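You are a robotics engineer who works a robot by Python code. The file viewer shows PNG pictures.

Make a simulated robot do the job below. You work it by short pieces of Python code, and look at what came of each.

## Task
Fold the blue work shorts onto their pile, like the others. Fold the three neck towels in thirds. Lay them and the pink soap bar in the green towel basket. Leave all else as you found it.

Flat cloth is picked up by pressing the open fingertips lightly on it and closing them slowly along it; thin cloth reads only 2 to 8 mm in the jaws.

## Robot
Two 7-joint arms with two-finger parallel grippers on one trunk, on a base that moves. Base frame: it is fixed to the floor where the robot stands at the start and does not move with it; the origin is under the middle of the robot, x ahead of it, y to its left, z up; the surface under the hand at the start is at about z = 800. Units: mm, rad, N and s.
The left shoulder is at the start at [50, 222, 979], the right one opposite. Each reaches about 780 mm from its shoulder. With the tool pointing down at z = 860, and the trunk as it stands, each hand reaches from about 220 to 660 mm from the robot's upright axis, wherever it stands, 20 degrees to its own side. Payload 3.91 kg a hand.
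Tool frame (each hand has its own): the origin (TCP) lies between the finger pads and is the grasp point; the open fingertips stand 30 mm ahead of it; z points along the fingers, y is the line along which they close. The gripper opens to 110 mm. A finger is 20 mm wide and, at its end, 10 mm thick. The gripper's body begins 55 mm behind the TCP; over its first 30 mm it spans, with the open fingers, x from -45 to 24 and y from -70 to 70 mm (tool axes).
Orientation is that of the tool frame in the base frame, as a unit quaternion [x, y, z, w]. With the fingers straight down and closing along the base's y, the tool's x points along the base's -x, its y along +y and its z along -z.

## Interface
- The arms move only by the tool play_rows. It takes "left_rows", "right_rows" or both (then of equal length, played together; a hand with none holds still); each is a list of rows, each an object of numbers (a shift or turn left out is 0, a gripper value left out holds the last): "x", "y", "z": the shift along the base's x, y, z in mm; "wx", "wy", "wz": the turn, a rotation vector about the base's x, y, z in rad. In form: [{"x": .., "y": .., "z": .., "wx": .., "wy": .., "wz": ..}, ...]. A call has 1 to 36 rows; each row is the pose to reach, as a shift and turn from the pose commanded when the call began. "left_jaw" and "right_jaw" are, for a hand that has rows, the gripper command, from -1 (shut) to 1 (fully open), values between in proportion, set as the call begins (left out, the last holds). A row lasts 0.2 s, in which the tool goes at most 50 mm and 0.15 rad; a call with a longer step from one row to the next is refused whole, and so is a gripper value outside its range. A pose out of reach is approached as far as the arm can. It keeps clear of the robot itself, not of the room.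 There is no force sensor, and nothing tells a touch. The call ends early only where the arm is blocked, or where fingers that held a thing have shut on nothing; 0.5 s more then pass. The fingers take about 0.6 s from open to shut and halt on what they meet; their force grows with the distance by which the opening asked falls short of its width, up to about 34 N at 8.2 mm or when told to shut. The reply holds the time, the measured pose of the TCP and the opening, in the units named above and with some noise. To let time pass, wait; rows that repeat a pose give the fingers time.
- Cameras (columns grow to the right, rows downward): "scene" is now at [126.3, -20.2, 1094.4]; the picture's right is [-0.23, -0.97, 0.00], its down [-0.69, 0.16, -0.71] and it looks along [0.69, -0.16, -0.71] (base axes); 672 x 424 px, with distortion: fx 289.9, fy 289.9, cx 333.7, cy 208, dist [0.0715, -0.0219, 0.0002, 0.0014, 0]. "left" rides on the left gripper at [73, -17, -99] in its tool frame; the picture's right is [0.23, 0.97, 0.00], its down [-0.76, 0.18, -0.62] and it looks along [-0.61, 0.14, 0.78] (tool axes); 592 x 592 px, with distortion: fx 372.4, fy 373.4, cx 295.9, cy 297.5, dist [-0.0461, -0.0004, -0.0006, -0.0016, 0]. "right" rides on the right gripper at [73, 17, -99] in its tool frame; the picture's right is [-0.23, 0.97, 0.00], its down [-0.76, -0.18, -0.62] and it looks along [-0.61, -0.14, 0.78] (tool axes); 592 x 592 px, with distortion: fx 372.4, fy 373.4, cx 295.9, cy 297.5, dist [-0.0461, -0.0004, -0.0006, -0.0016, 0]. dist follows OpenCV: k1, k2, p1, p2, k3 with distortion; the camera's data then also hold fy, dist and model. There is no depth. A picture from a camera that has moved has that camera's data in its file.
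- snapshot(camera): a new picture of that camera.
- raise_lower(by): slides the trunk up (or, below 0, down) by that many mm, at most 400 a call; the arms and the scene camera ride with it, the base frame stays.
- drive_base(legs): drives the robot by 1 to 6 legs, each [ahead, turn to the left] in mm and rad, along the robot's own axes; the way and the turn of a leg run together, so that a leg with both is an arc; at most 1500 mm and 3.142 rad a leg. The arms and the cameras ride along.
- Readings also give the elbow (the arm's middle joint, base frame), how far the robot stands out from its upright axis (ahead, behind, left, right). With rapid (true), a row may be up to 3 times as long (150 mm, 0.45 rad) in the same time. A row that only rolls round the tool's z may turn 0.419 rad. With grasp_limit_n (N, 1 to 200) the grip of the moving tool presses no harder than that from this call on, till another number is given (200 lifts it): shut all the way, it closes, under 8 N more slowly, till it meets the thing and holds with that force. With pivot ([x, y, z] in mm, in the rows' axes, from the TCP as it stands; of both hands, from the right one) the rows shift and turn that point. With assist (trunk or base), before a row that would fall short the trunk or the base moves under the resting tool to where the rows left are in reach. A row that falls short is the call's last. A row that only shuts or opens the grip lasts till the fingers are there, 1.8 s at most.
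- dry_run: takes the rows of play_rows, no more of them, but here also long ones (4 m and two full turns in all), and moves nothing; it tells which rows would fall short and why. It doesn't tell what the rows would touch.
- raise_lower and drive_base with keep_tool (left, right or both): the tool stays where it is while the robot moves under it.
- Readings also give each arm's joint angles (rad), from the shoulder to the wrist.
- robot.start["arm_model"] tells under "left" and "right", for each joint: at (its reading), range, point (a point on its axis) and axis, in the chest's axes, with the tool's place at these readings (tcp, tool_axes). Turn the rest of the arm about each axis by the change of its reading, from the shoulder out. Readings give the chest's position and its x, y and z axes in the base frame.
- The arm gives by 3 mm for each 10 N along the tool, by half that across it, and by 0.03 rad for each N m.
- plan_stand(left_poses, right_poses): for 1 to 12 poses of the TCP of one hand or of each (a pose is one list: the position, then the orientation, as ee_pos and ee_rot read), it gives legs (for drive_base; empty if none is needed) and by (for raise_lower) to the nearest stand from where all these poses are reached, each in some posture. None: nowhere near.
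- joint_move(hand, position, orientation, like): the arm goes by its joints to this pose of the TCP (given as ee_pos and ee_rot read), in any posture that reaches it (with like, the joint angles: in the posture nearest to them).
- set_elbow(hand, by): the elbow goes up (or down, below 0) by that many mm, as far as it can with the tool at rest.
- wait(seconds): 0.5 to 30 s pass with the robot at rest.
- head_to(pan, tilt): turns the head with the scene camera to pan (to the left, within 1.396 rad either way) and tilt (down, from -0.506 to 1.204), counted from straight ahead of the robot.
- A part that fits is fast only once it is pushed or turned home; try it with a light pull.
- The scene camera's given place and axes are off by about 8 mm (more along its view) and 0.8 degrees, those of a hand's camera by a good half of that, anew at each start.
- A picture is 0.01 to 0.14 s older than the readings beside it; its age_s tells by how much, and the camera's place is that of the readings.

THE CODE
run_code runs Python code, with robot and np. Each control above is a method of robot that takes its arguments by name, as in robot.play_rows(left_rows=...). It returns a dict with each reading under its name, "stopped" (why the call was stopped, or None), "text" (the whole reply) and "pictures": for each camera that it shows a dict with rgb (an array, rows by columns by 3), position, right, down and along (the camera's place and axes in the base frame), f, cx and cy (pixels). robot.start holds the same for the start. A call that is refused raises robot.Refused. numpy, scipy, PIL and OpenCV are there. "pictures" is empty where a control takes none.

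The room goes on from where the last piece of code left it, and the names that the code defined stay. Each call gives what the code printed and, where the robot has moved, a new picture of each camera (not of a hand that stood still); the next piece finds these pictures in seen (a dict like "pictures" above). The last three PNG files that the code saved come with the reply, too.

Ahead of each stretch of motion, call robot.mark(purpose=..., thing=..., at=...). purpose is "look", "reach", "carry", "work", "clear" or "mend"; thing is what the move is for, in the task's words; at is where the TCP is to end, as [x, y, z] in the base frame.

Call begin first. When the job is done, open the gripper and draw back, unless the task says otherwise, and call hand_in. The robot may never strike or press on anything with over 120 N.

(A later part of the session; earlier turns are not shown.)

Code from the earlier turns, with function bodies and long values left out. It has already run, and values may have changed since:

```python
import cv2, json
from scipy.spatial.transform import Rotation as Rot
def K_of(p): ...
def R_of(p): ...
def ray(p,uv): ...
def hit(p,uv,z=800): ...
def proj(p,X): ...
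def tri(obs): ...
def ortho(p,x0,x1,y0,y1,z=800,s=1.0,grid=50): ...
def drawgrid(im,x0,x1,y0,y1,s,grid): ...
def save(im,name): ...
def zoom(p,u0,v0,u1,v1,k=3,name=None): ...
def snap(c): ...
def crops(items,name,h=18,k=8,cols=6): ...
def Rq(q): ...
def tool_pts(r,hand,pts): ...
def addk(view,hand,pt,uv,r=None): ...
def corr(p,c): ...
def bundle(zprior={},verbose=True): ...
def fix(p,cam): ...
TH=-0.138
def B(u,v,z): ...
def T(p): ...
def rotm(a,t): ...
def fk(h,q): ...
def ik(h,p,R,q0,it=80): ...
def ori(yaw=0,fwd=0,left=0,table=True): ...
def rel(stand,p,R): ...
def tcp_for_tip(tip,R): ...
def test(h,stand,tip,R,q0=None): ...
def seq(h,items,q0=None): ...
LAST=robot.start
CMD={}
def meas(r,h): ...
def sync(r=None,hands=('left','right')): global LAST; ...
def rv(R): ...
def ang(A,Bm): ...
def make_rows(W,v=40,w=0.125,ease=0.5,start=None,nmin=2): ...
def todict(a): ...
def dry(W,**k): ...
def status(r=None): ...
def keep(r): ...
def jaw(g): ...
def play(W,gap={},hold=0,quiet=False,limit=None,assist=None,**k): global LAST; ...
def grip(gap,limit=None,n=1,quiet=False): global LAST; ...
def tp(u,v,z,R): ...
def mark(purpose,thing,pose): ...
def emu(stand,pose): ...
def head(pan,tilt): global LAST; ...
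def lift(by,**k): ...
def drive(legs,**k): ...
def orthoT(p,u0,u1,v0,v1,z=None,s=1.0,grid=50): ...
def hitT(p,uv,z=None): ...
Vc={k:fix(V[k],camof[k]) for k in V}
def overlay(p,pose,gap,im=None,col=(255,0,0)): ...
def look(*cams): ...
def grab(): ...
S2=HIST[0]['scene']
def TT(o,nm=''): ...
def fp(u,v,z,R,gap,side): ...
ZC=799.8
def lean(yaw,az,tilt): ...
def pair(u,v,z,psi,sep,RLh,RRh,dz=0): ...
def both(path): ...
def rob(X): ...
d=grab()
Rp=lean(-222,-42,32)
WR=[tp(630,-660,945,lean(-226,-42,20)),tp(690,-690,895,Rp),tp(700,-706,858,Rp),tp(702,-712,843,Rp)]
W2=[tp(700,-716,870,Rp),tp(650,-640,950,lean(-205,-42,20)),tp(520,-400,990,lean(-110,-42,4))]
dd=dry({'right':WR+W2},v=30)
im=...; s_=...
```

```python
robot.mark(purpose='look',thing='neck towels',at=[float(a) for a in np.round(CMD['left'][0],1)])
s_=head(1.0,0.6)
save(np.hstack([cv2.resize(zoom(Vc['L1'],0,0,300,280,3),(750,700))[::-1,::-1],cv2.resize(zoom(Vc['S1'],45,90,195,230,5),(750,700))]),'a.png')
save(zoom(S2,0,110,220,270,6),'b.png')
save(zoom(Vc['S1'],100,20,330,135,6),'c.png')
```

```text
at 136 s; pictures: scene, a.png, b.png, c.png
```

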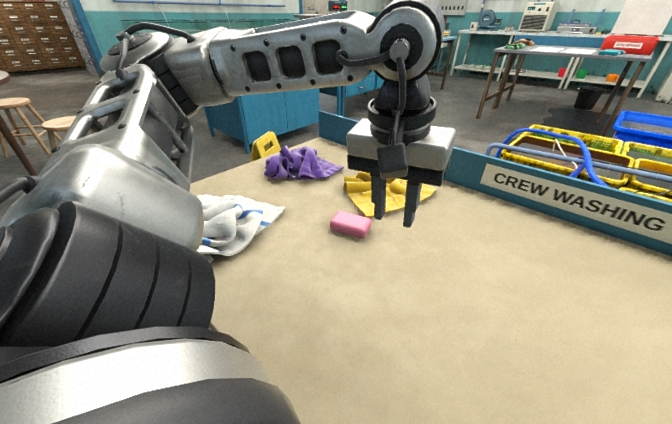

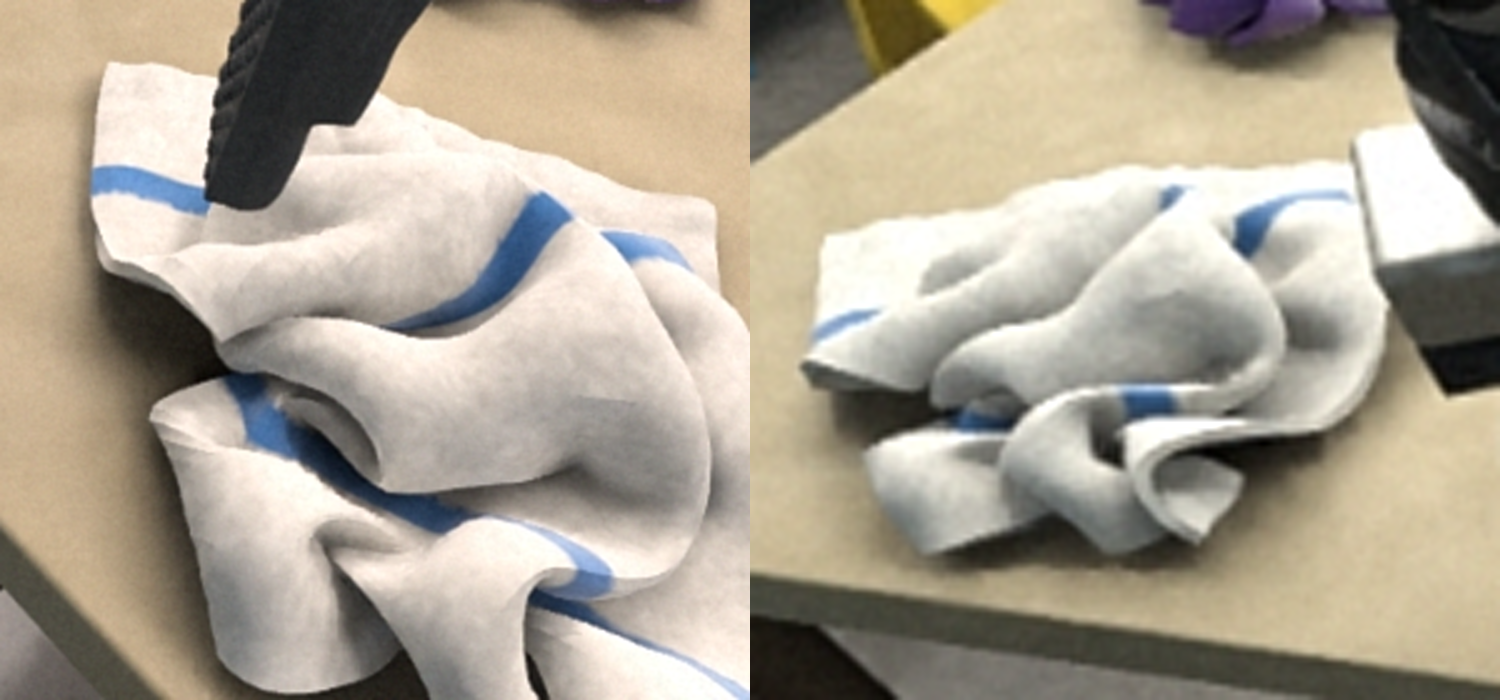

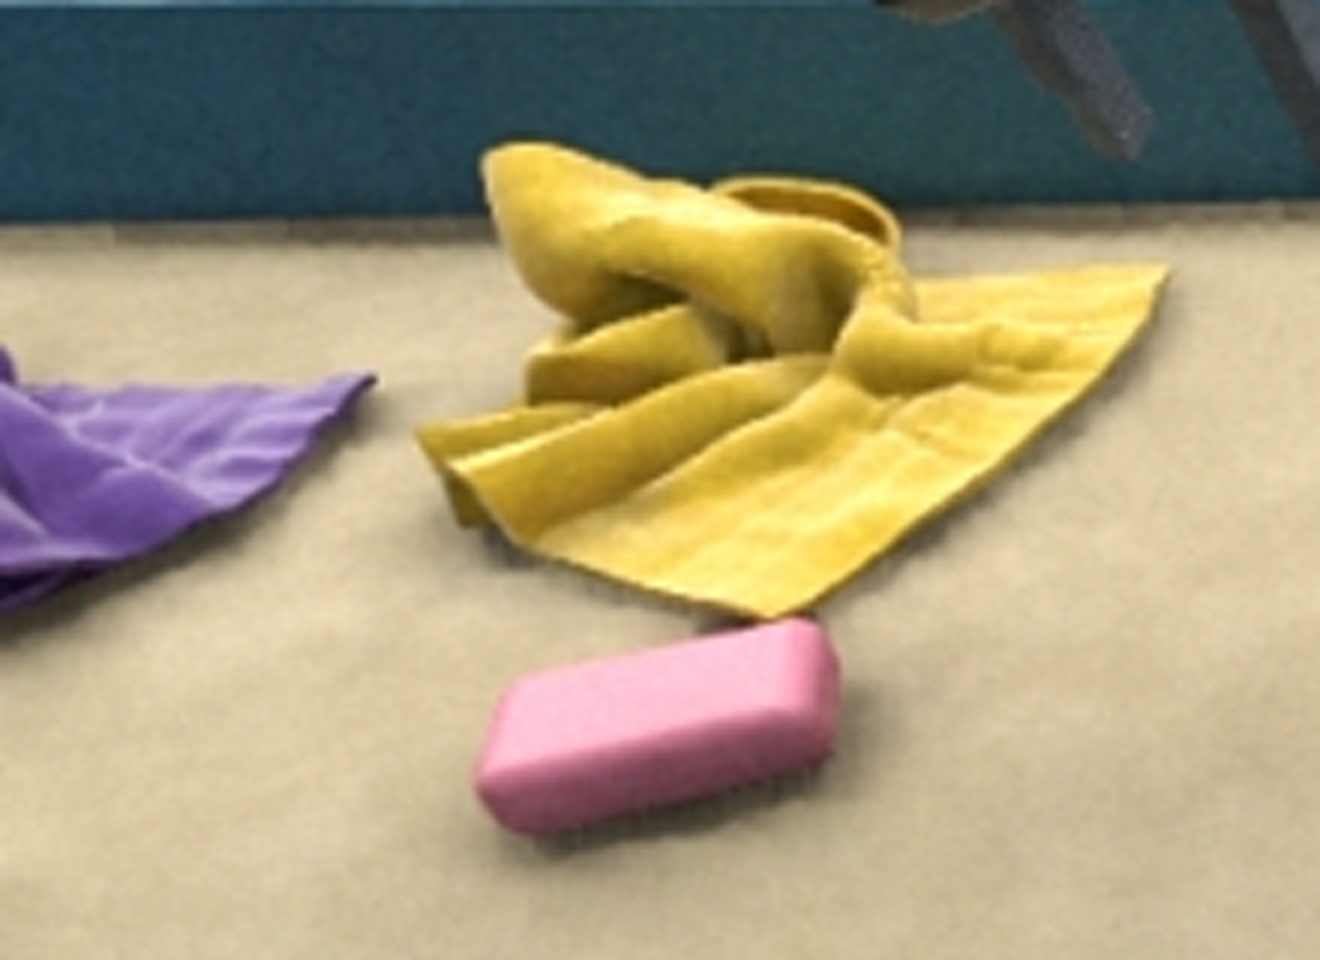

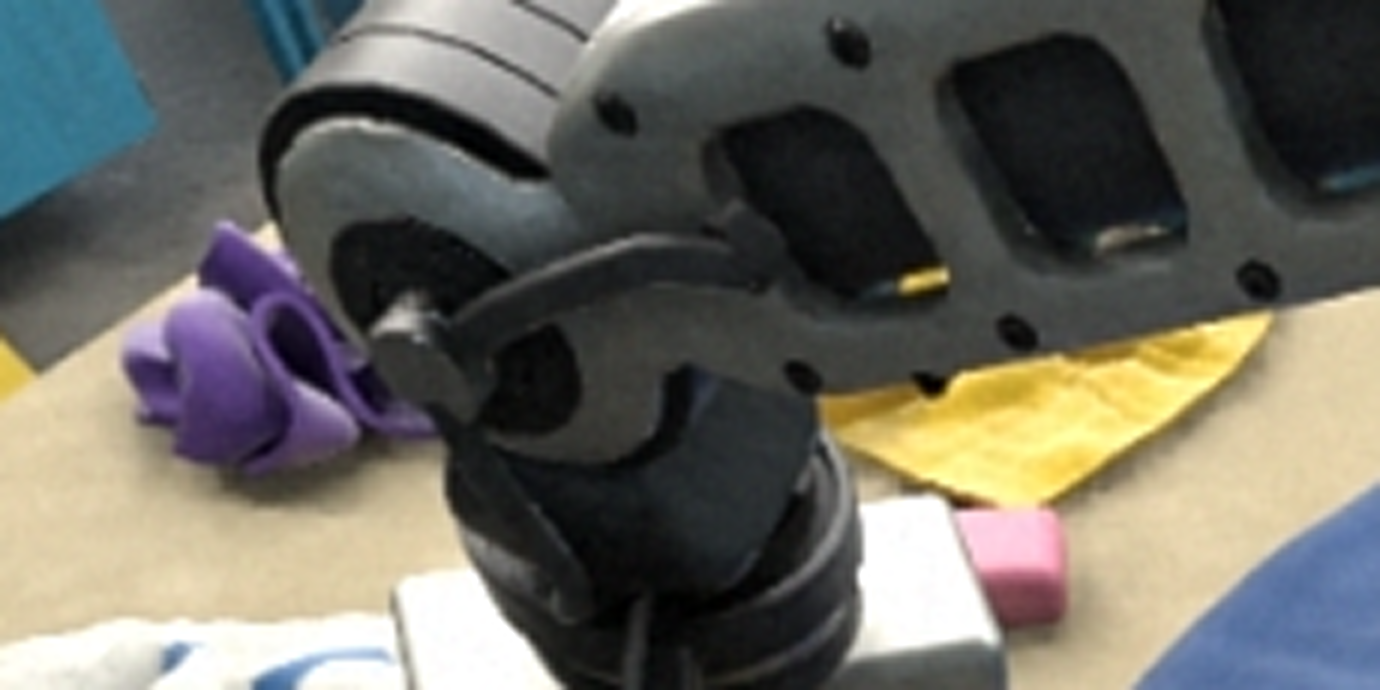

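```python
mark('reach','white neck towel',tp(640,470,803,ori(0)))
drive([[0,1.95],[175,0],[60,-0.85]])
s_=head(0.0,0.8)
save(orthoT(s_,370,1080,100,780,z=810,s=1.4),'a.png')
```

```text
drive took 8.6
t 144.6 stopped None | stand [179. 160.] 49.6 chest z 1078.2 out [460.0, 290.0, 570.0, 520.0]
  left tip [176.3 617.3 969.8] off cmd [0. 0. 0.] 0.0 gap 30.1 q [2.227, 1.292, -1.874, 2.203, -1.363, 1.674, -1.74]
  right tip [616.7 311.7 989.7] off cmd [0. 0. 0.] 0.0 gap 14.0 q [2.152, 0.949, -1.834, 1.941, -1.255, 1.644, -0.513]
at 146 s; pictures: scene, right, left, a.png
```

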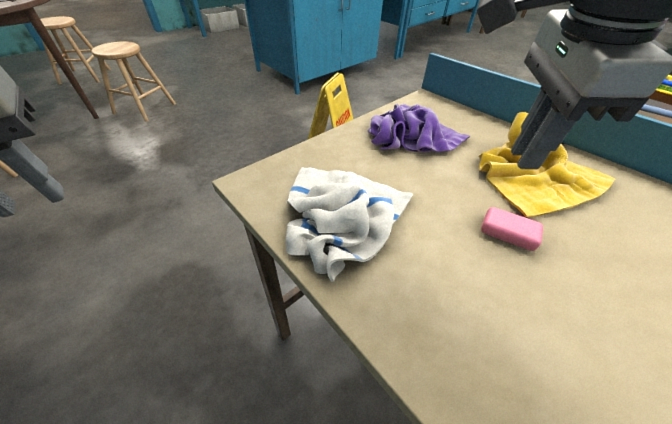

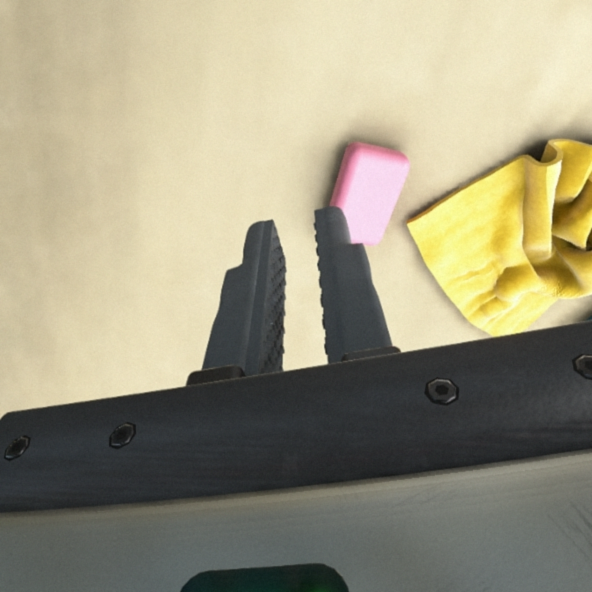

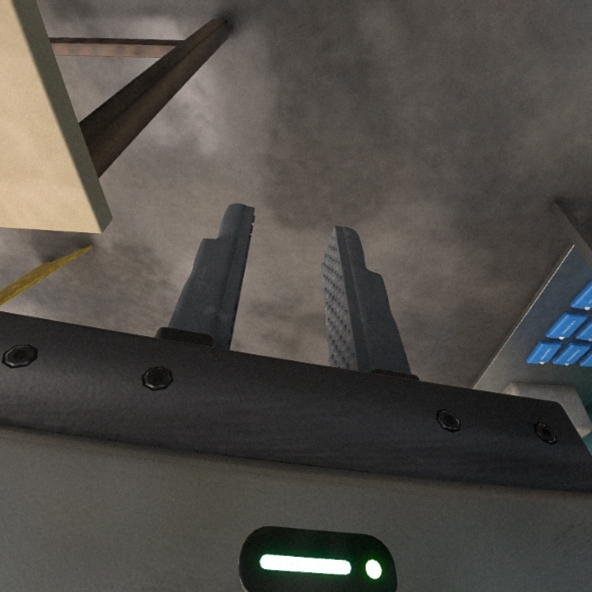

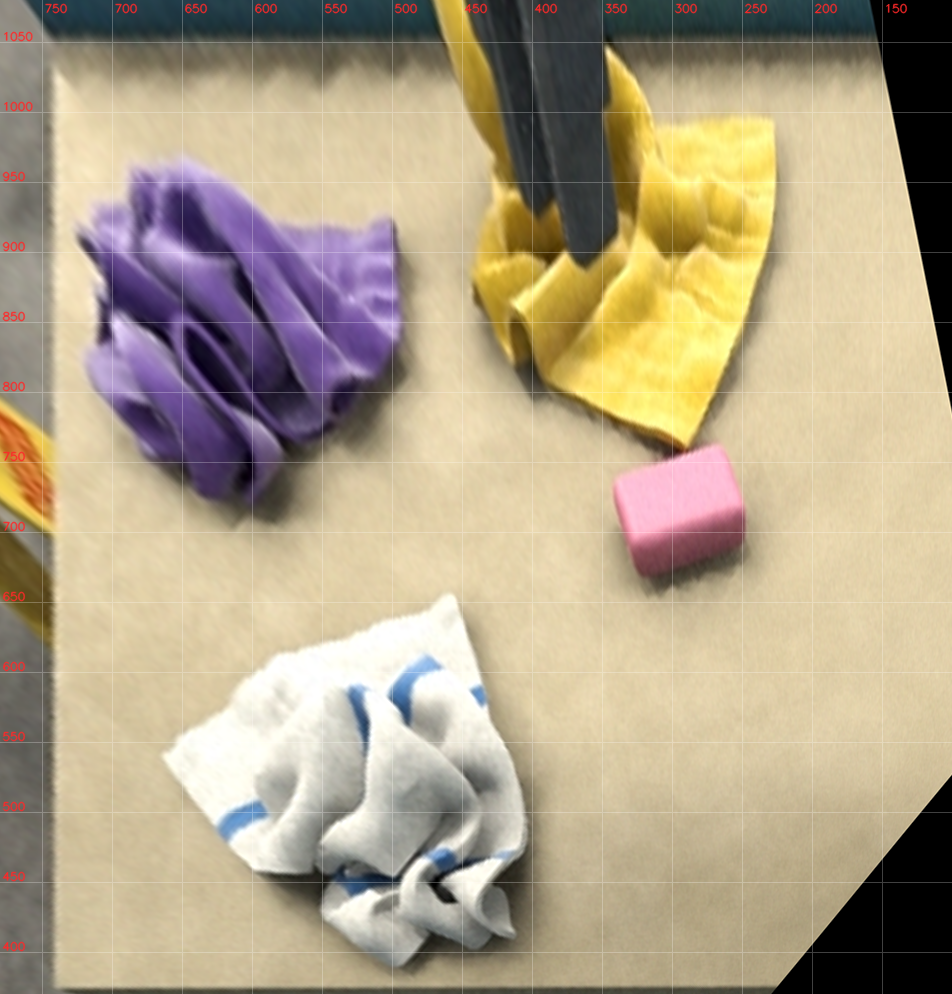

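```python
def cpinch(c,yaw,side,fwd=0,depth=44,gap=52,z=None,roll=2.0):
    """c: corner (u,v); side: +1 if the +y finger is the outer one; fwd: lean about the closing axis"""
    R=ori(yaw,fwd,-side*roll)
    o=side*np.array([-np.sin(np.radians(yaw)),np.cos(np.radians(yaw))])
    inner=np.array(c[:2],float)-o*depth
    # lowest edge of the tips is the contact; put that edge on the wanted line
    low=np.array([np.cos(np.radians(yaw)),np.sin(np.radians(yaw))])*(-np.sign(fwd))*10*np.cos(np.radians(fwd))*min(1,abs(fwd)/15)*0.5
    zz=(ZC+1.2 if z is None else z)+10*abs(np.sin(np.radians(fwd)))
    g=fp(inner[0]-low[0],inner[1]-low[1],zz,R,gap,-side)
    shut=(g[0]-B(o[0],o[1],0)*(gap/2-6)+np.array([0,0,0.6]),R)
    return g,shut
def up(pose,dz,back=0): return (pose[0]+np.array([0,0,dz])-back*pose[1][:,2],pose[1])
def mid(a,b,t=0.5,dz=0):
    return (a[0]+(b[0]-a[0])*t+np.array([0,0,dz]),Rot.from_rotvec(rv(b[1]@a[1].T)*t).as_matrix()@a[1])
d=grab(); SW=d['scene']
gl,sl=cpinch((540,664),168,-1,fwd=-20)
gr,sr=cpinch((656,458),-105,1,fwd=-10)
WL=[mid(CMD['left'],up(gl,130),0.55),up(gl,95),up(gl,55)]
WR=[mid(CMD['right'],up(gr,130),0.55),up(gr,95),up(gr,55)]
dd=dry({'left':WL+[gl],'right':WR+[gr]},v=45,w=0.145); print(dd)
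if 'every row' in dd[1]:
    mark('reach','white neck towel, corners',gr)
    play({'left':WL,'right':WR},v=[45,45,30],w=0.145,gap={'left':52,'right':52})
    a,b=look('left','right')
    save(np.hstack([overlay(a,gl,52),overlay(b,gr,52)]),'a.png')
```

```text
(15, 'every row is in reach')
14 rows
t 149.4 stopped None | stand [179. 160.] 49.6 chest z 1077.9 out [660.0, 290.0, 340.0, 440.0]
  left tip [541.6 645.8 858. ] off cmd [ 0.3  0.4 -0.5] 0.005 gap 52.1 q [1.693, 0.215, -1.906, 0.92, -1.094, 1.1, -0.485]
  right tip [638.7 466.2 856.6] off cmd [-0.7  0.3 -0.2] 0.007 gap 52.0 q [1.815, 0.586, -1.955, 1.489, -1.379, 1.176, 0.4]
at 149 s; pictures: scene, right, left, a.png
```

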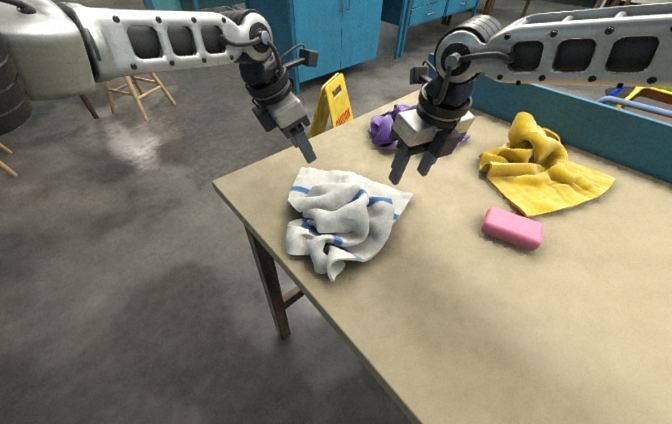

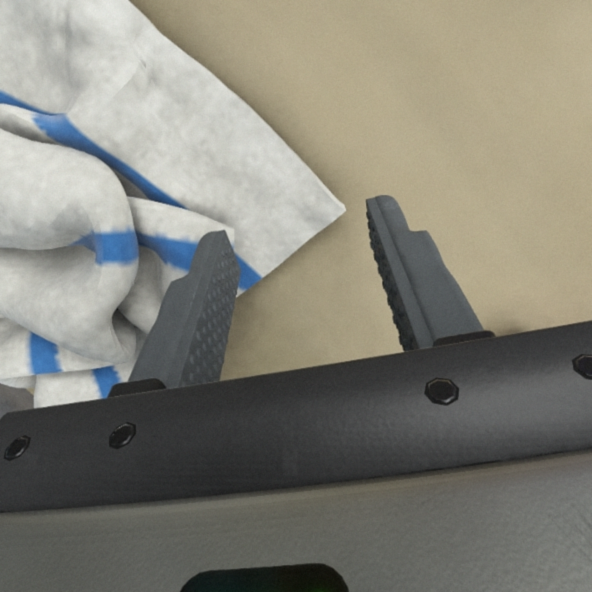

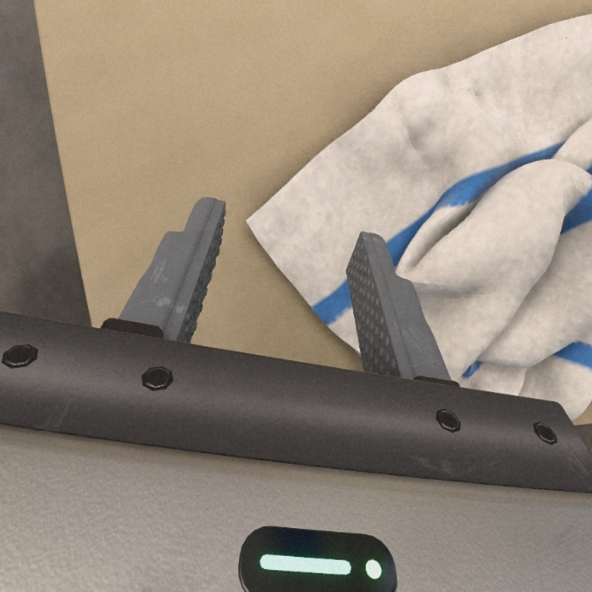

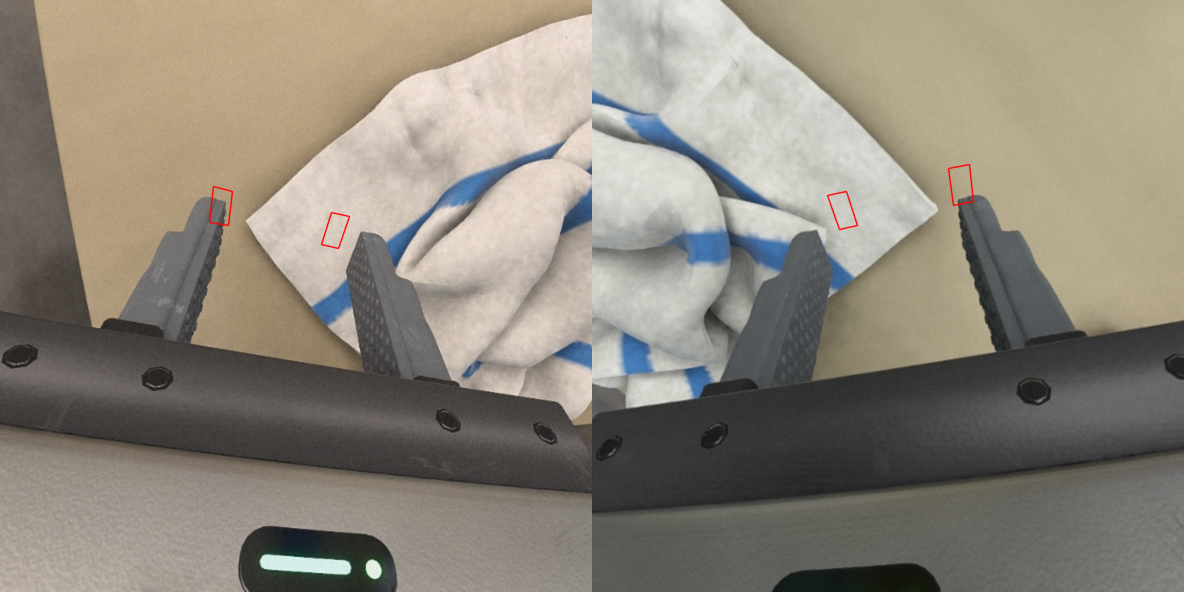

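```python
d=grab()
cl=TT([(d['left'],(246,221)),(SW,(301,167.5))],'left corner'); cr=TT([(d['right'],(346,210)),(SW,(413,193))],'right corner')
cl=hitT(d['left'],(246,221),cl[2]); cr=hitT(d['right'],(346,210),cr[2])
gl,sl=cpinch(cl,168,-1,fwd=-20,depth=42,gap=50)
gr,sr=cpinch(cr,-105,1,fwd=-10,depth=42,gap=50)
def do_pinch(G,S,gap,name='a.png',v=(22,8),limit=12):
    play({h:[up(G[h],12),G[h]] for h in G},v=list(v),gap={h:gap for h in G})
    play({h:[S[h]] for h in G},v=5.5,ease=0,gap={h:0 for h in G},limit=limit,hold=1)
do_pinch({'left':gl,'right':gr},{'left':sl,'right':sr},50)
```

```text
left corner [540. 663. 809.] [[-1.5, 2.0], [0.6, 0.1]]
right corner [655. 455. 813.] [[-0.6, -0.4], [0.2, 0.0]]
5 rows
t 150.7 stopped None | stand [179. 160.] 49.6 chest z 1078.0 out [660.0, 290.0, 330.0, 440.0]
  left tip [542.4 645.4 805.3] off cmd [-0.   0.5  1.7] 0.005 gap 49.0 q [1.592, 0.194, -1.918, 0.878, -1.126, 1.023, -0.517]
  right tip [639.3 462.8 803.6] off cmd [-0.2  0.1  1.7] 0.004 gap 49.0 q [1.717, 0.581, -1.988, 1.482, -1.452, 1.079, 0.424]
5 rows
t 152.2 stopped None | stand [179. 160.] 49.6 chest z 1078.2 out [650.0, 290.0, 340.0, 440.0]
  left tip [538.3 626.1 805.7] off cmd [-0.2 -0.2  1.4] 0.004 gap 27.5 q [1.618, 0.225, -1.941, 1.002, -1.152, 0.984, -0.422]
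  right tip [620.4 467.7 804.1] off cmd [-0.8  0.   1.6] 0.002 gap 27.6 q [1.735, 0.555, -2.009, 1.522, -1.459, 1.058, 0.483]
at 152 s; pictures: scene, right, left
```

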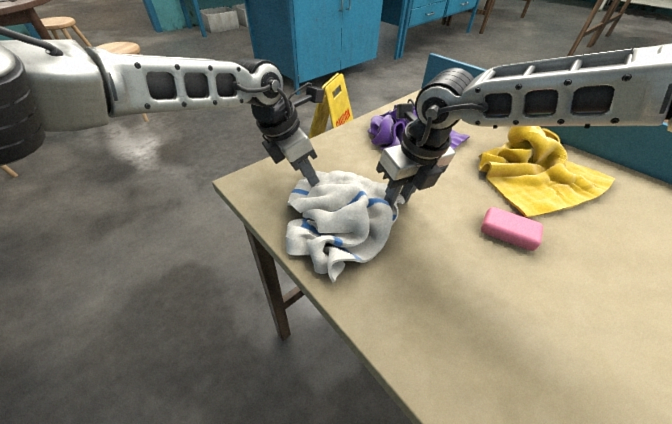

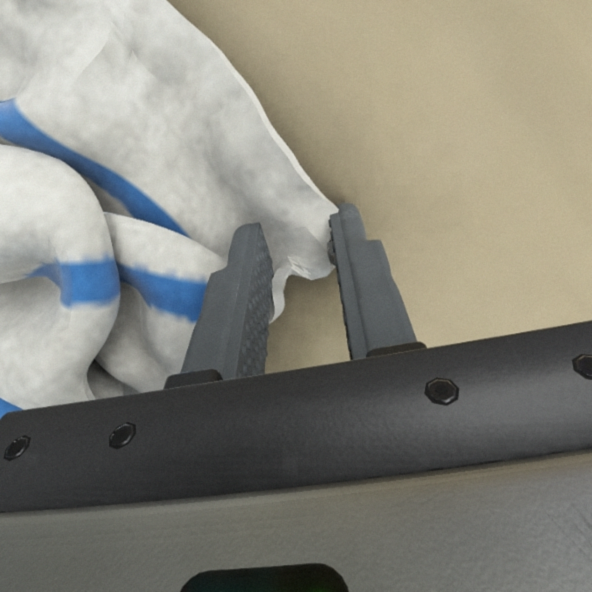

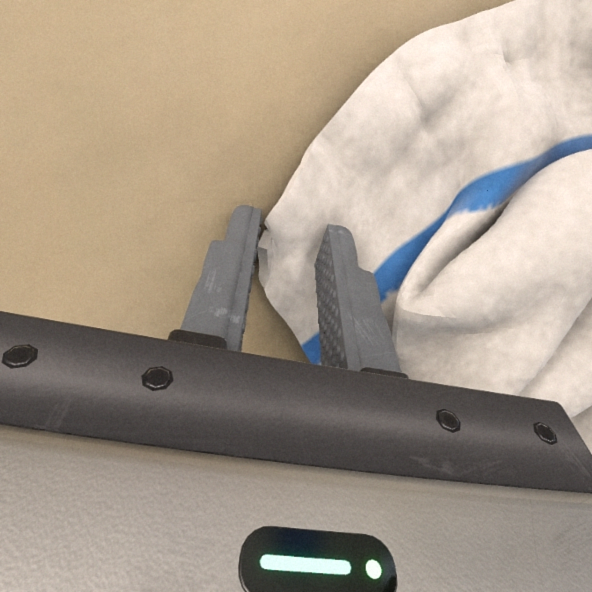

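```python
grip({'left':0,'right':0},limit=200)
```

```text
t 153.2 stopped None | stand [179. 160.] 49.6 chest z 1078.2 out [650.0, 290.0, 340.0, 440.0]
  left tip [538.5 625.9 805.8] off cmd [ 0.  -0.3  1.6] 0.002 gap 6.2 q [1.618, 0.223, -1.939, 0.997, -1.152, 0.988, -0.426]
  right tip [620.1 467.9 804.4] off cmd [-1.   0.   1.9] 0.008 gap 5.2 q [1.735, 0.559, -2.007, 1.525, -1.461, 1.054, 0.483]
at 153 s; pictures: scene, right, left
```

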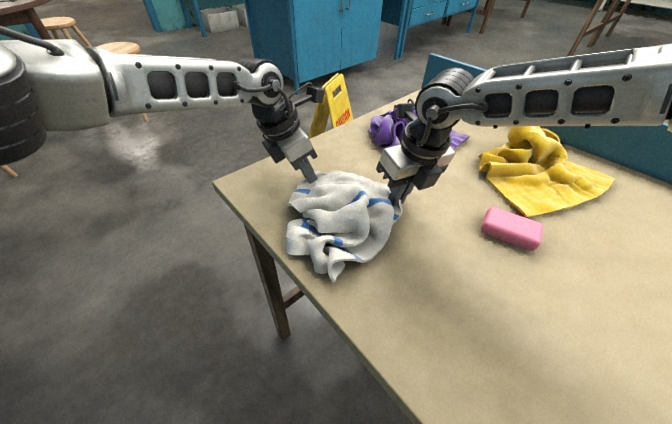

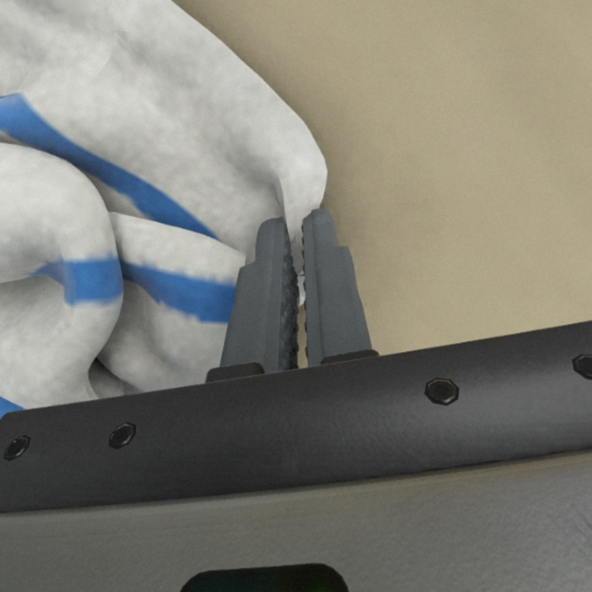

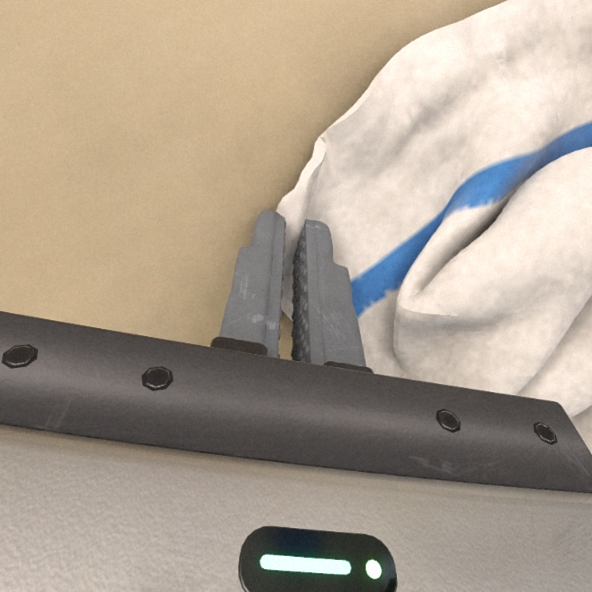

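```python
def stand():
    x,y,hd=LAST['robot x, y, heading']; p=T([x,y,0]); return p[0],p[1],np.degrees(hd-TH)
def r2t(x,y,st=None):
    u0,v0,hd=st or stand(); a=np.radians(hd)
    return u0+x*np.cos(a)-y*np.sin(a),v0+x*np.sin(a)+y*np.cos(a)
def t2r(u,v,st=None):
    u0,v0,hd=st or stand(); a=np.radians(hd)
    return (u-u0)*np.cos(a)+(v-v0)*np.sin(a),-(u-u0)*np.sin(a)+(v-v0)*np.cos(a)
def hands(x,y,z,sep,yaw,fw,inw,psi=0,st=None,yawr=None):
    """symmetric pair in the robot's frame; fw: fingers lean ahead, inw: lean inward; psi turns the pair"""
    st=st or stand(); hd=st[2]+psi; u,v=r2t(x,y,st)
    t=np.hypot(fw,inw); az=np.degrees(np.arctan2(inw,fw)) if t>0 else 0
    return pair(u,v,z,hd,sep,lean(hd+yaw,hd-az,t),lean(hd-(yaw if yawr is None else yawr),hd+az,t))
mark('carry','white neck towel',hands(520,-30,1330,196,120,40,18)[1])
lift(160)
path=[hands(565,-55,1100,190,128,20,16,psi=-14),hands(540,-40,1240,195,122,32,18,psi=-6),hands(520,-30,1340,196,120,40,18)]
dd=dry(both(path),v=36); print(dd)
if 'every row' in dd[1]:
    play(both(path),v=36)
    head(0.0,0.75)
```

```text
t 155.7 stopped None | stand [179. 160.] 49.6 chest z 1238.3 out [650.0, 290.0, 340.0, 440.0]
  left tip [538.2 626.3 963.7] off cmd [0. 0. 0.] 0.0 gap 6.2 q [1.616, 0.223, -1.943, 1.0, -1.152, 0.984, -0.424]
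  right tip [621.2 467.5 961.6] off cmd [0. 0. 0.] 0.0 gap 3.8 q [1.733, 0.55, -2.012, 1.515, -1.454, 1.059, 0.478]
(13, 'every row is in reach')
13 rows
t 158.9 stopped None | stand [179. 160.] 49.6 chest z 1237.1 out [540.0, 290.0, 430.0, 470.0]
  left tip [ 464.3  599.6 1340. ] off cmd [ 0.3 -0.6 -0. ] 0.005 gap 6.1 q [2.414, 0.557, -1.824, 1.607, -1.302, 1.133, 0.037]
  right tip [ 612.2  473.  1340.8] off cmd [-1.  -0.3  0.8] 0.004 gap 3.8 q [2.32, 0.73, -1.688, 1.651, -1.375, 1.246, -0.052]
at 161 s; pictures: scene, right, left
```

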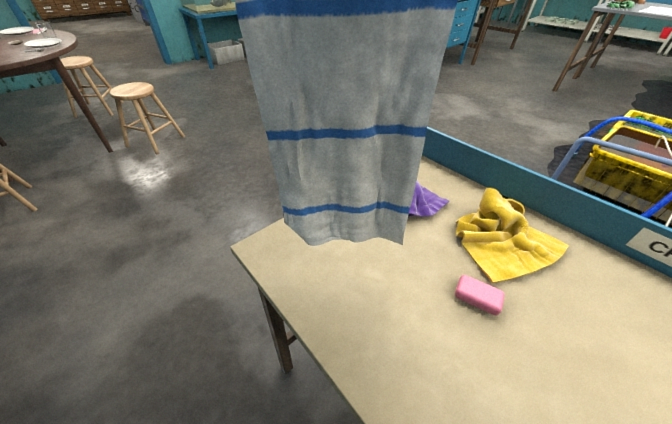

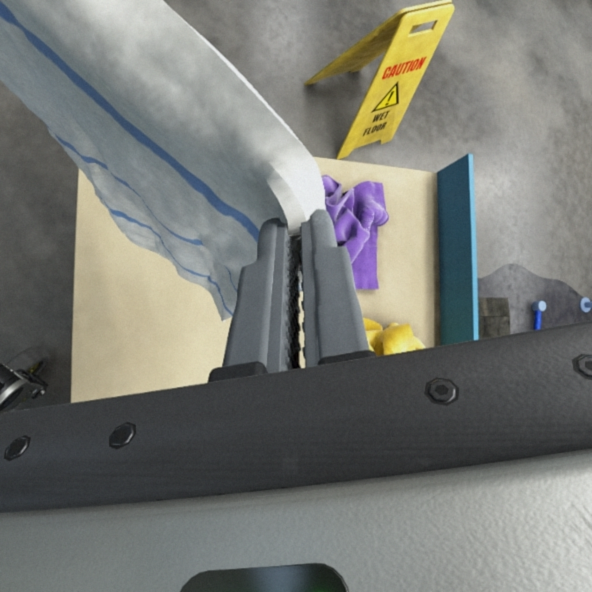

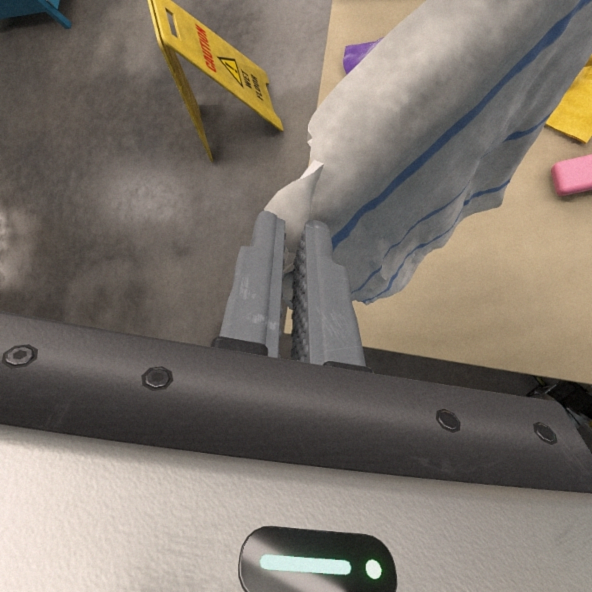

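```python
d=grab(); HW=d
def hitplane(p,uvs,x):
    xb,yb,hd=LAST['robot x, y, heading']; n=np.array([np.cos(hd),np.sin(hd),0]); o=np.asarray(p['position'])
    out=[]
    for r_ in ray(p,uvs):
        t=(x-n@(o-[xb,yb,0]))/(n@r_); out.append(rob(o+t*r_))
    return np.array(out)
print(hitplane(d['scene'],[(238,12),(448,2),(266,135),(426,130),(283,211),(409,210),(284,223),(308,245),(350,240),(403,245)],520))
X,e=tri([(d['scene'],(403,245)),(d['right'],(222,320)),(d['left'],(502,204))]); print(rob(X),e)
save(orthoT(d['scene'],370,1080,100,780,z=810,s=1.4),'a.png')
zoom(d['right'],300,150,450,370,4,'b.png')
```

```text
[[ 520.   95. 1288.]
 [ 520. -141. 1298.]
 [ 520.   87. 1136.]
 [ 520. -153. 1145.]
 [ 520.   79.  977.]
 [ 520. -160.  981.]
 [ 520.   80.  944.]
 [ 520.   36.  877.]
 [ 520.  -52.  894.]
 [ 520. -166.  878.]]
[ 490. -154.  916.] [array([ 0.3, -0.9]), array([0.2, 2.8]), array([-3.1,  1.2])]
at 161 s; pictures: a.png, b.png
```

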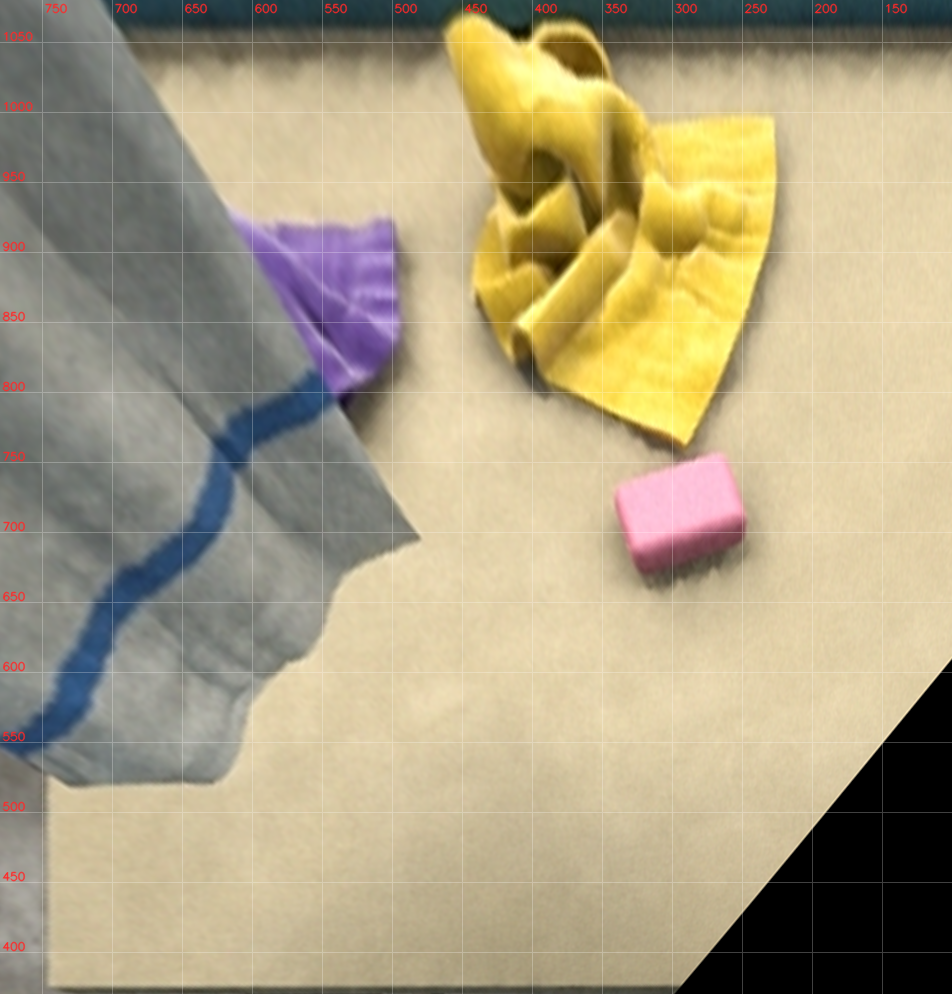

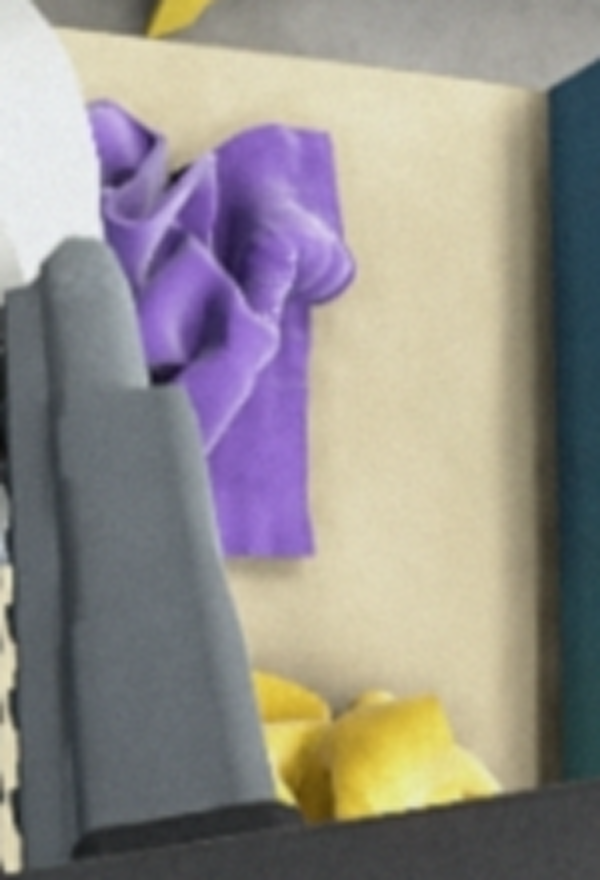

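```python
def strip(o,az):
    """pair poses in strip coordinates: s along az from origin o (table frame)"""
    a=np.radians(az); e=np.array([np.cos(a),np.sin(a)]); n=np.array([-e[1],e[0]])
    def P(s,z,yaw,fw,inw,sep=196,t=0,psi=0,yawr=None):
        c=np.array(o)+s*e+t*n; tl=np.hypot(fw,inw); q=np.degrees(np.arctan2(inw,fw)) if tl>0 else 0; hd=az+psi
        return pair(c[0],c[1],z,hd,sep,lean(hd+yaw,hd-q,tl),lean(hd-(yaw if yawr is None else yawr),hd+q,tl))
    P.o=np.array(o,float);P.e=e;P.n=n;P.az=az
    P.st=lambda uv:(np.asarray(uv)[...,:2]-P.o)@np.array([e,n]).T
    P.uv=lambda s,t:P.o+s*e+t*n
    return P
SP=strip((548,-62),-48)
mark('carry','white neck towel',SP(-50,1235,110,10,20)[1])
drive([[0,-1.60]])
def shiftz(path,dz): return [((a[0]+[0,0,dz],a[1]),(b[0]+[0,0,dz],b[1])) for a,b in path]
hang=[SP(-55,1340,112,14,22)]
lay=[SP(-55,1235,112,14,22),SP(0,1208,112,14,22),SP(90,1150,110,14,22),SP(220,1020,105,18,22),SP(312,918,98,26,22),SP(260,870,80,18,22),SP(183,812,55,0,20)]
print(dry(both(hang+shiftz(lay,105)),v=30))
```

```text
drive took 5.9
t 166.2 stopped None | stand [175. 159.] -41.8 chest z 1237.2 out [540.0, 290.0, 430.0, 470.0]
  left tip [ 611.9 -144.3 1340.1] off cmd [0. 0. 0.] 0.0 gap 4.8 q [2.416, 0.557, -1.826, 1.609, -1.311, 1.133, 0.047]
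  right tip [ 481.3 -288.9 1340.6] off cmd [0. 0. 0.] 0.0 gap 3.7 q [2.313, 0.733, -1.682, 1.649, -1.372, 1.241, -0.059]
(31, 'left hand would fall short: row 22, 23, 24, 25 (row 22: the arm is stretched; short by 15.0 mm and 0.017 rad; another posture of the arm reaches the last pose; with assist the robot looks for a place from which the rows are in reach)')
at 167 s; pictures: scene, right, left
```

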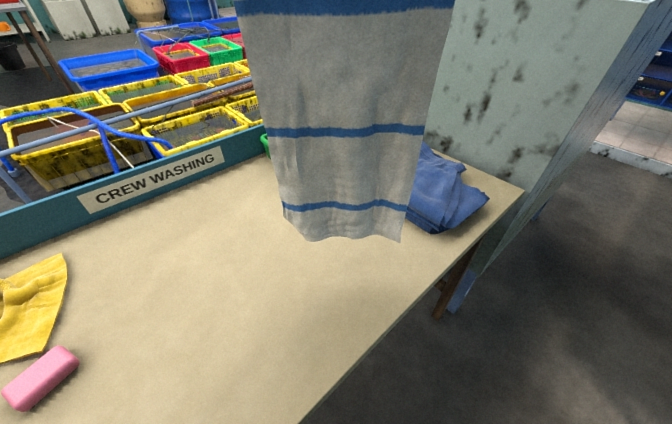

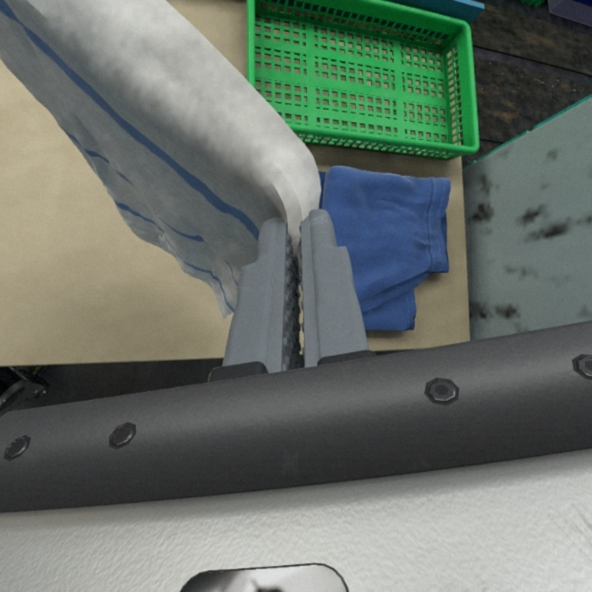

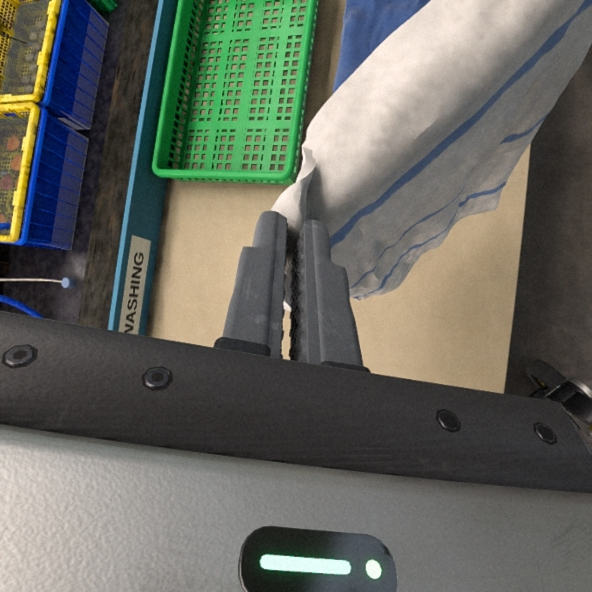

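```python
SP=strip((533,-45),-48)
hang=[SP(-50,1340,112,14,22)]
lay=[SP(-50,1235,112,14,22),SP(5,1208,112,14,22),SP(90,1150,110,14,22),SP(220,1020,105,24,22),SP(308,920,98,36,20),SP(260,870,80,24,22),SP(183,812,55,0,20)]
dd=dry(both(hang+shiftz(lay,105)),v=30); print(dd)
if 'every row' in dd[1]:
    mark('carry','white neck towel',lay[0][1])
    play(both(hang),v=26)
    lift(-105)
    mark('work','white neck towel, lay out flat',lay[3][1])
    play(both(lay[1:4]),v=[18,26,30])
    s_=head(0.1,0.95)
    save(orthoT(s_,370,900,-400,150,z=803,s=1.8),'a.png')
```

```text
(32, 'every row is in reach')
10 rows
t 170.1 stopped None | stand [175. 159.] -41.9 chest z 1237.2 out [400.0, 290.0, 520.0, 400.0]
  left tip [ 572.1   57.4 1339.8] off cmd [-0.4 -0.3 -0.2] 0.004 gap 4.7 q [2.496, 0.993, -1.676, 1.754, -0.817, 1.66, -0.344]
  right tip [ 426.8  -73.1 1339.7] off cmd [-0.   0.4 -0.3] 0.006 gap 3.7 q [2.443, 0.497, -1.513, 1.763, -0.925, 1.442, 0.314]
t 172.3 stopped None | stand [175. 159.] -41.9 chest z 1133.0 out [400.0, 290.0, 530.0, 400.0]
  left tip [ 571.5   57.5 1235.7] off cmd [0. 0. 0.] 0.0 gap 4.7 q [2.503, 0.993, -1.684, 1.756, -0.813, 1.656, -0.342]
  right tip [ 426.6  -72.5 1235.6] off cmd [0. 0. 0.] 0.0 gap 3.7 q [2.45, 0.497, -1.52, 1.763, -0.92, 1.436, 0.312]
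15 rows
t 175.9 stopped None | stand [175. 159.] -41.9 chest z 1132.0 out [650.0, 290.0, 450.0, 390.0]
  left tip [ 753.3 -143.5 1019. ] off cmd [ 0.6 -0.6 -1. ] 0.014 gap 4.7 q [1.854, 0.621, -1.827, 1.175, -1.115, 1.051, -0.942]
  right tip [ 607.2 -274.5 1018.6] off cmd [-0.  -0.5 -1.3] 0.01 gap 3.7 q [1.874, 0.389, -1.808, 1.332, -1.436, 0.984, -0.241]
at 177 s; pictures: scene, right, left, a.png
```

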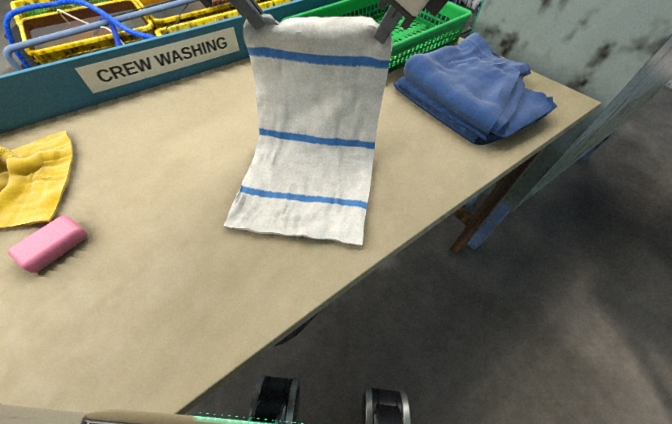

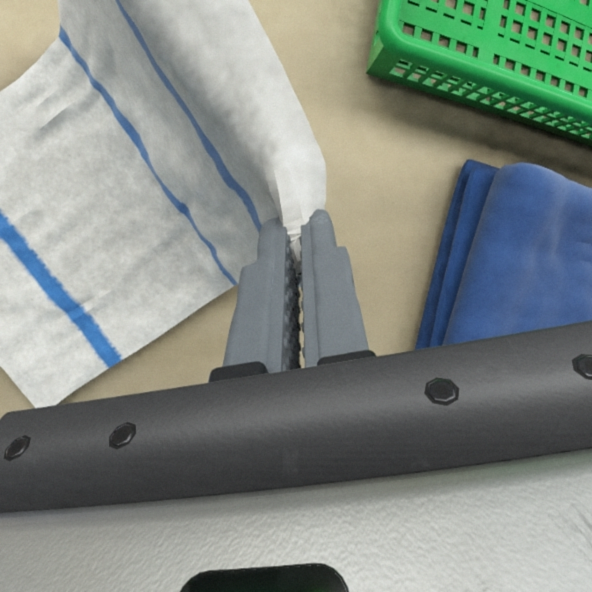

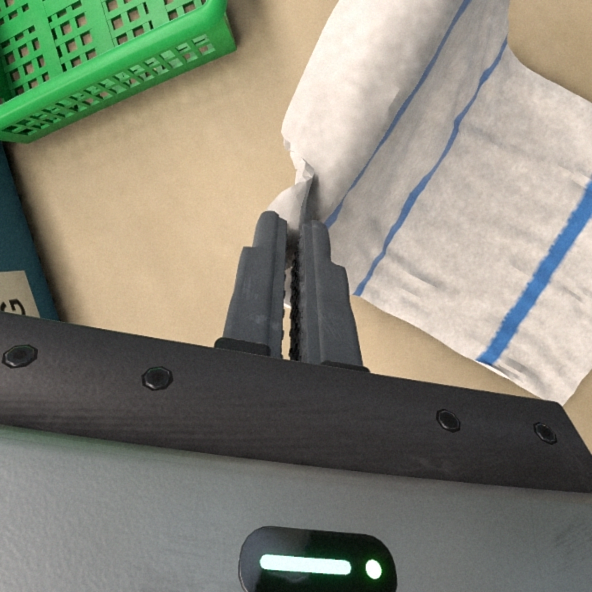

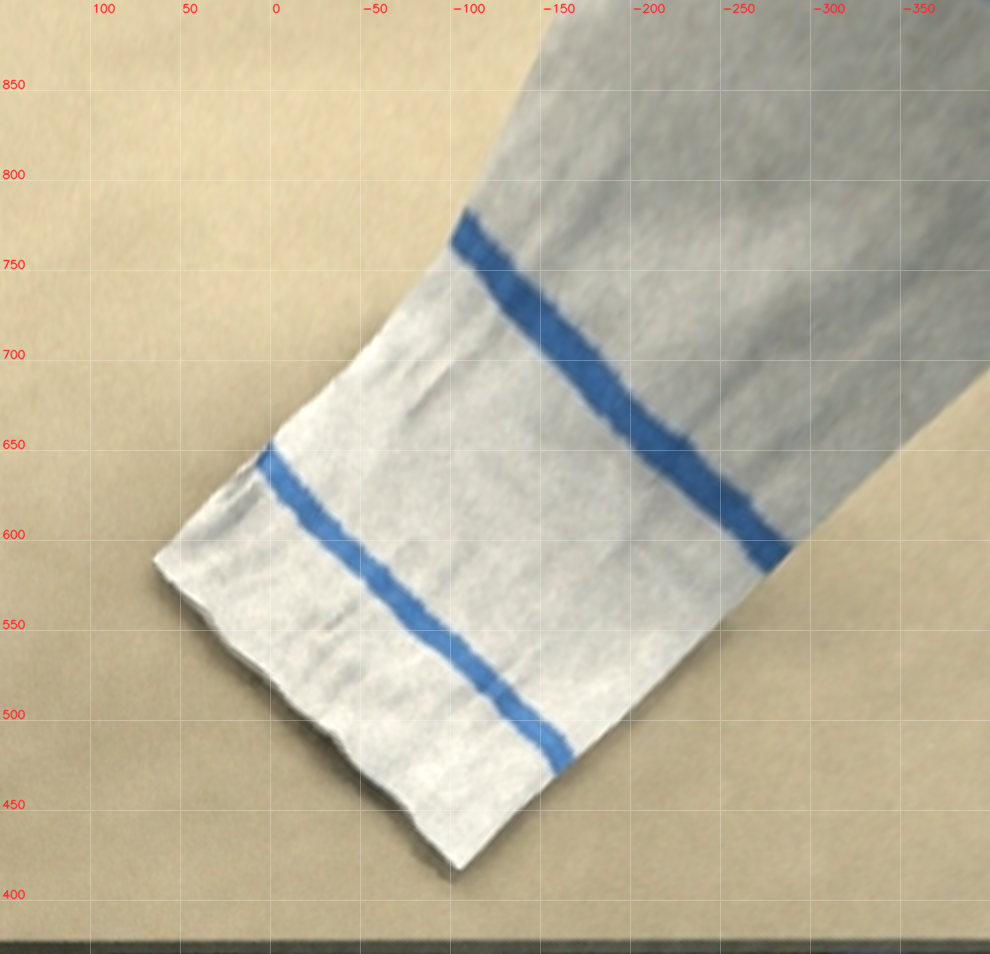

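```python
d=grab()
SP=strip((503.5,-20),-46)
fold1=[SP(295,965,100,30,20),SP(312,915,92,30,20),SP(262,870,76,18,20),SP(189,813,52,-12,16)]
dd=dry(both(fold1),v=26); print(dd)
if 'every row' in dd[1]:
    mark('work','white neck towel, first fold',fold1[-1][1])
    play(both(fold1),v=26,w=0.14)
    s_=look('scene')
    def orthoS(p,SP,s0,s1,t0,t1,z=803,k=2.0,grid=50):
        Rm=np.array([[SP.e[0],SP.e[1],0],[SP.n[0],SP.n[1],0],[0,0,1]]); q=dict(p)
        q['position']=Rm@(T(p['position'])-np.r_[SP.o,0])
        for kk in ('right','down','along'): q[kk]=Rm@T(p[kk])
        return ortho(q,s0,s1,t0,t1,z,k,grid)
    save(orthoS(s_,SP,-50,400,-200,200,z=808),'a.png')
```

```text
(14, 'every row is in reach')
14 rows
t 180.6 stopped None | stand [175. 159.] -41.9 chest z 1133.0 out [660.0, 290.0, 360.0, 300.0]
  left tip [706.4 -88.1 812.6] off cmd [ 1.1 -0.2 -0.4] 0.004 gap 4.6 q [1.442, 0.316, -1.81, 0.634, -1.094, 1.457, -2.051]
  right tip [ 564.5 -224.3  812.4] off cmd [ 0.2 -0.1 -0.6] 0.007 gap 3.6 q [1.424, 0.101, -1.751, 0.716, -1.164, 1.332, -1.621]
at 181 s; pictures: scene, right, left, a.png
```

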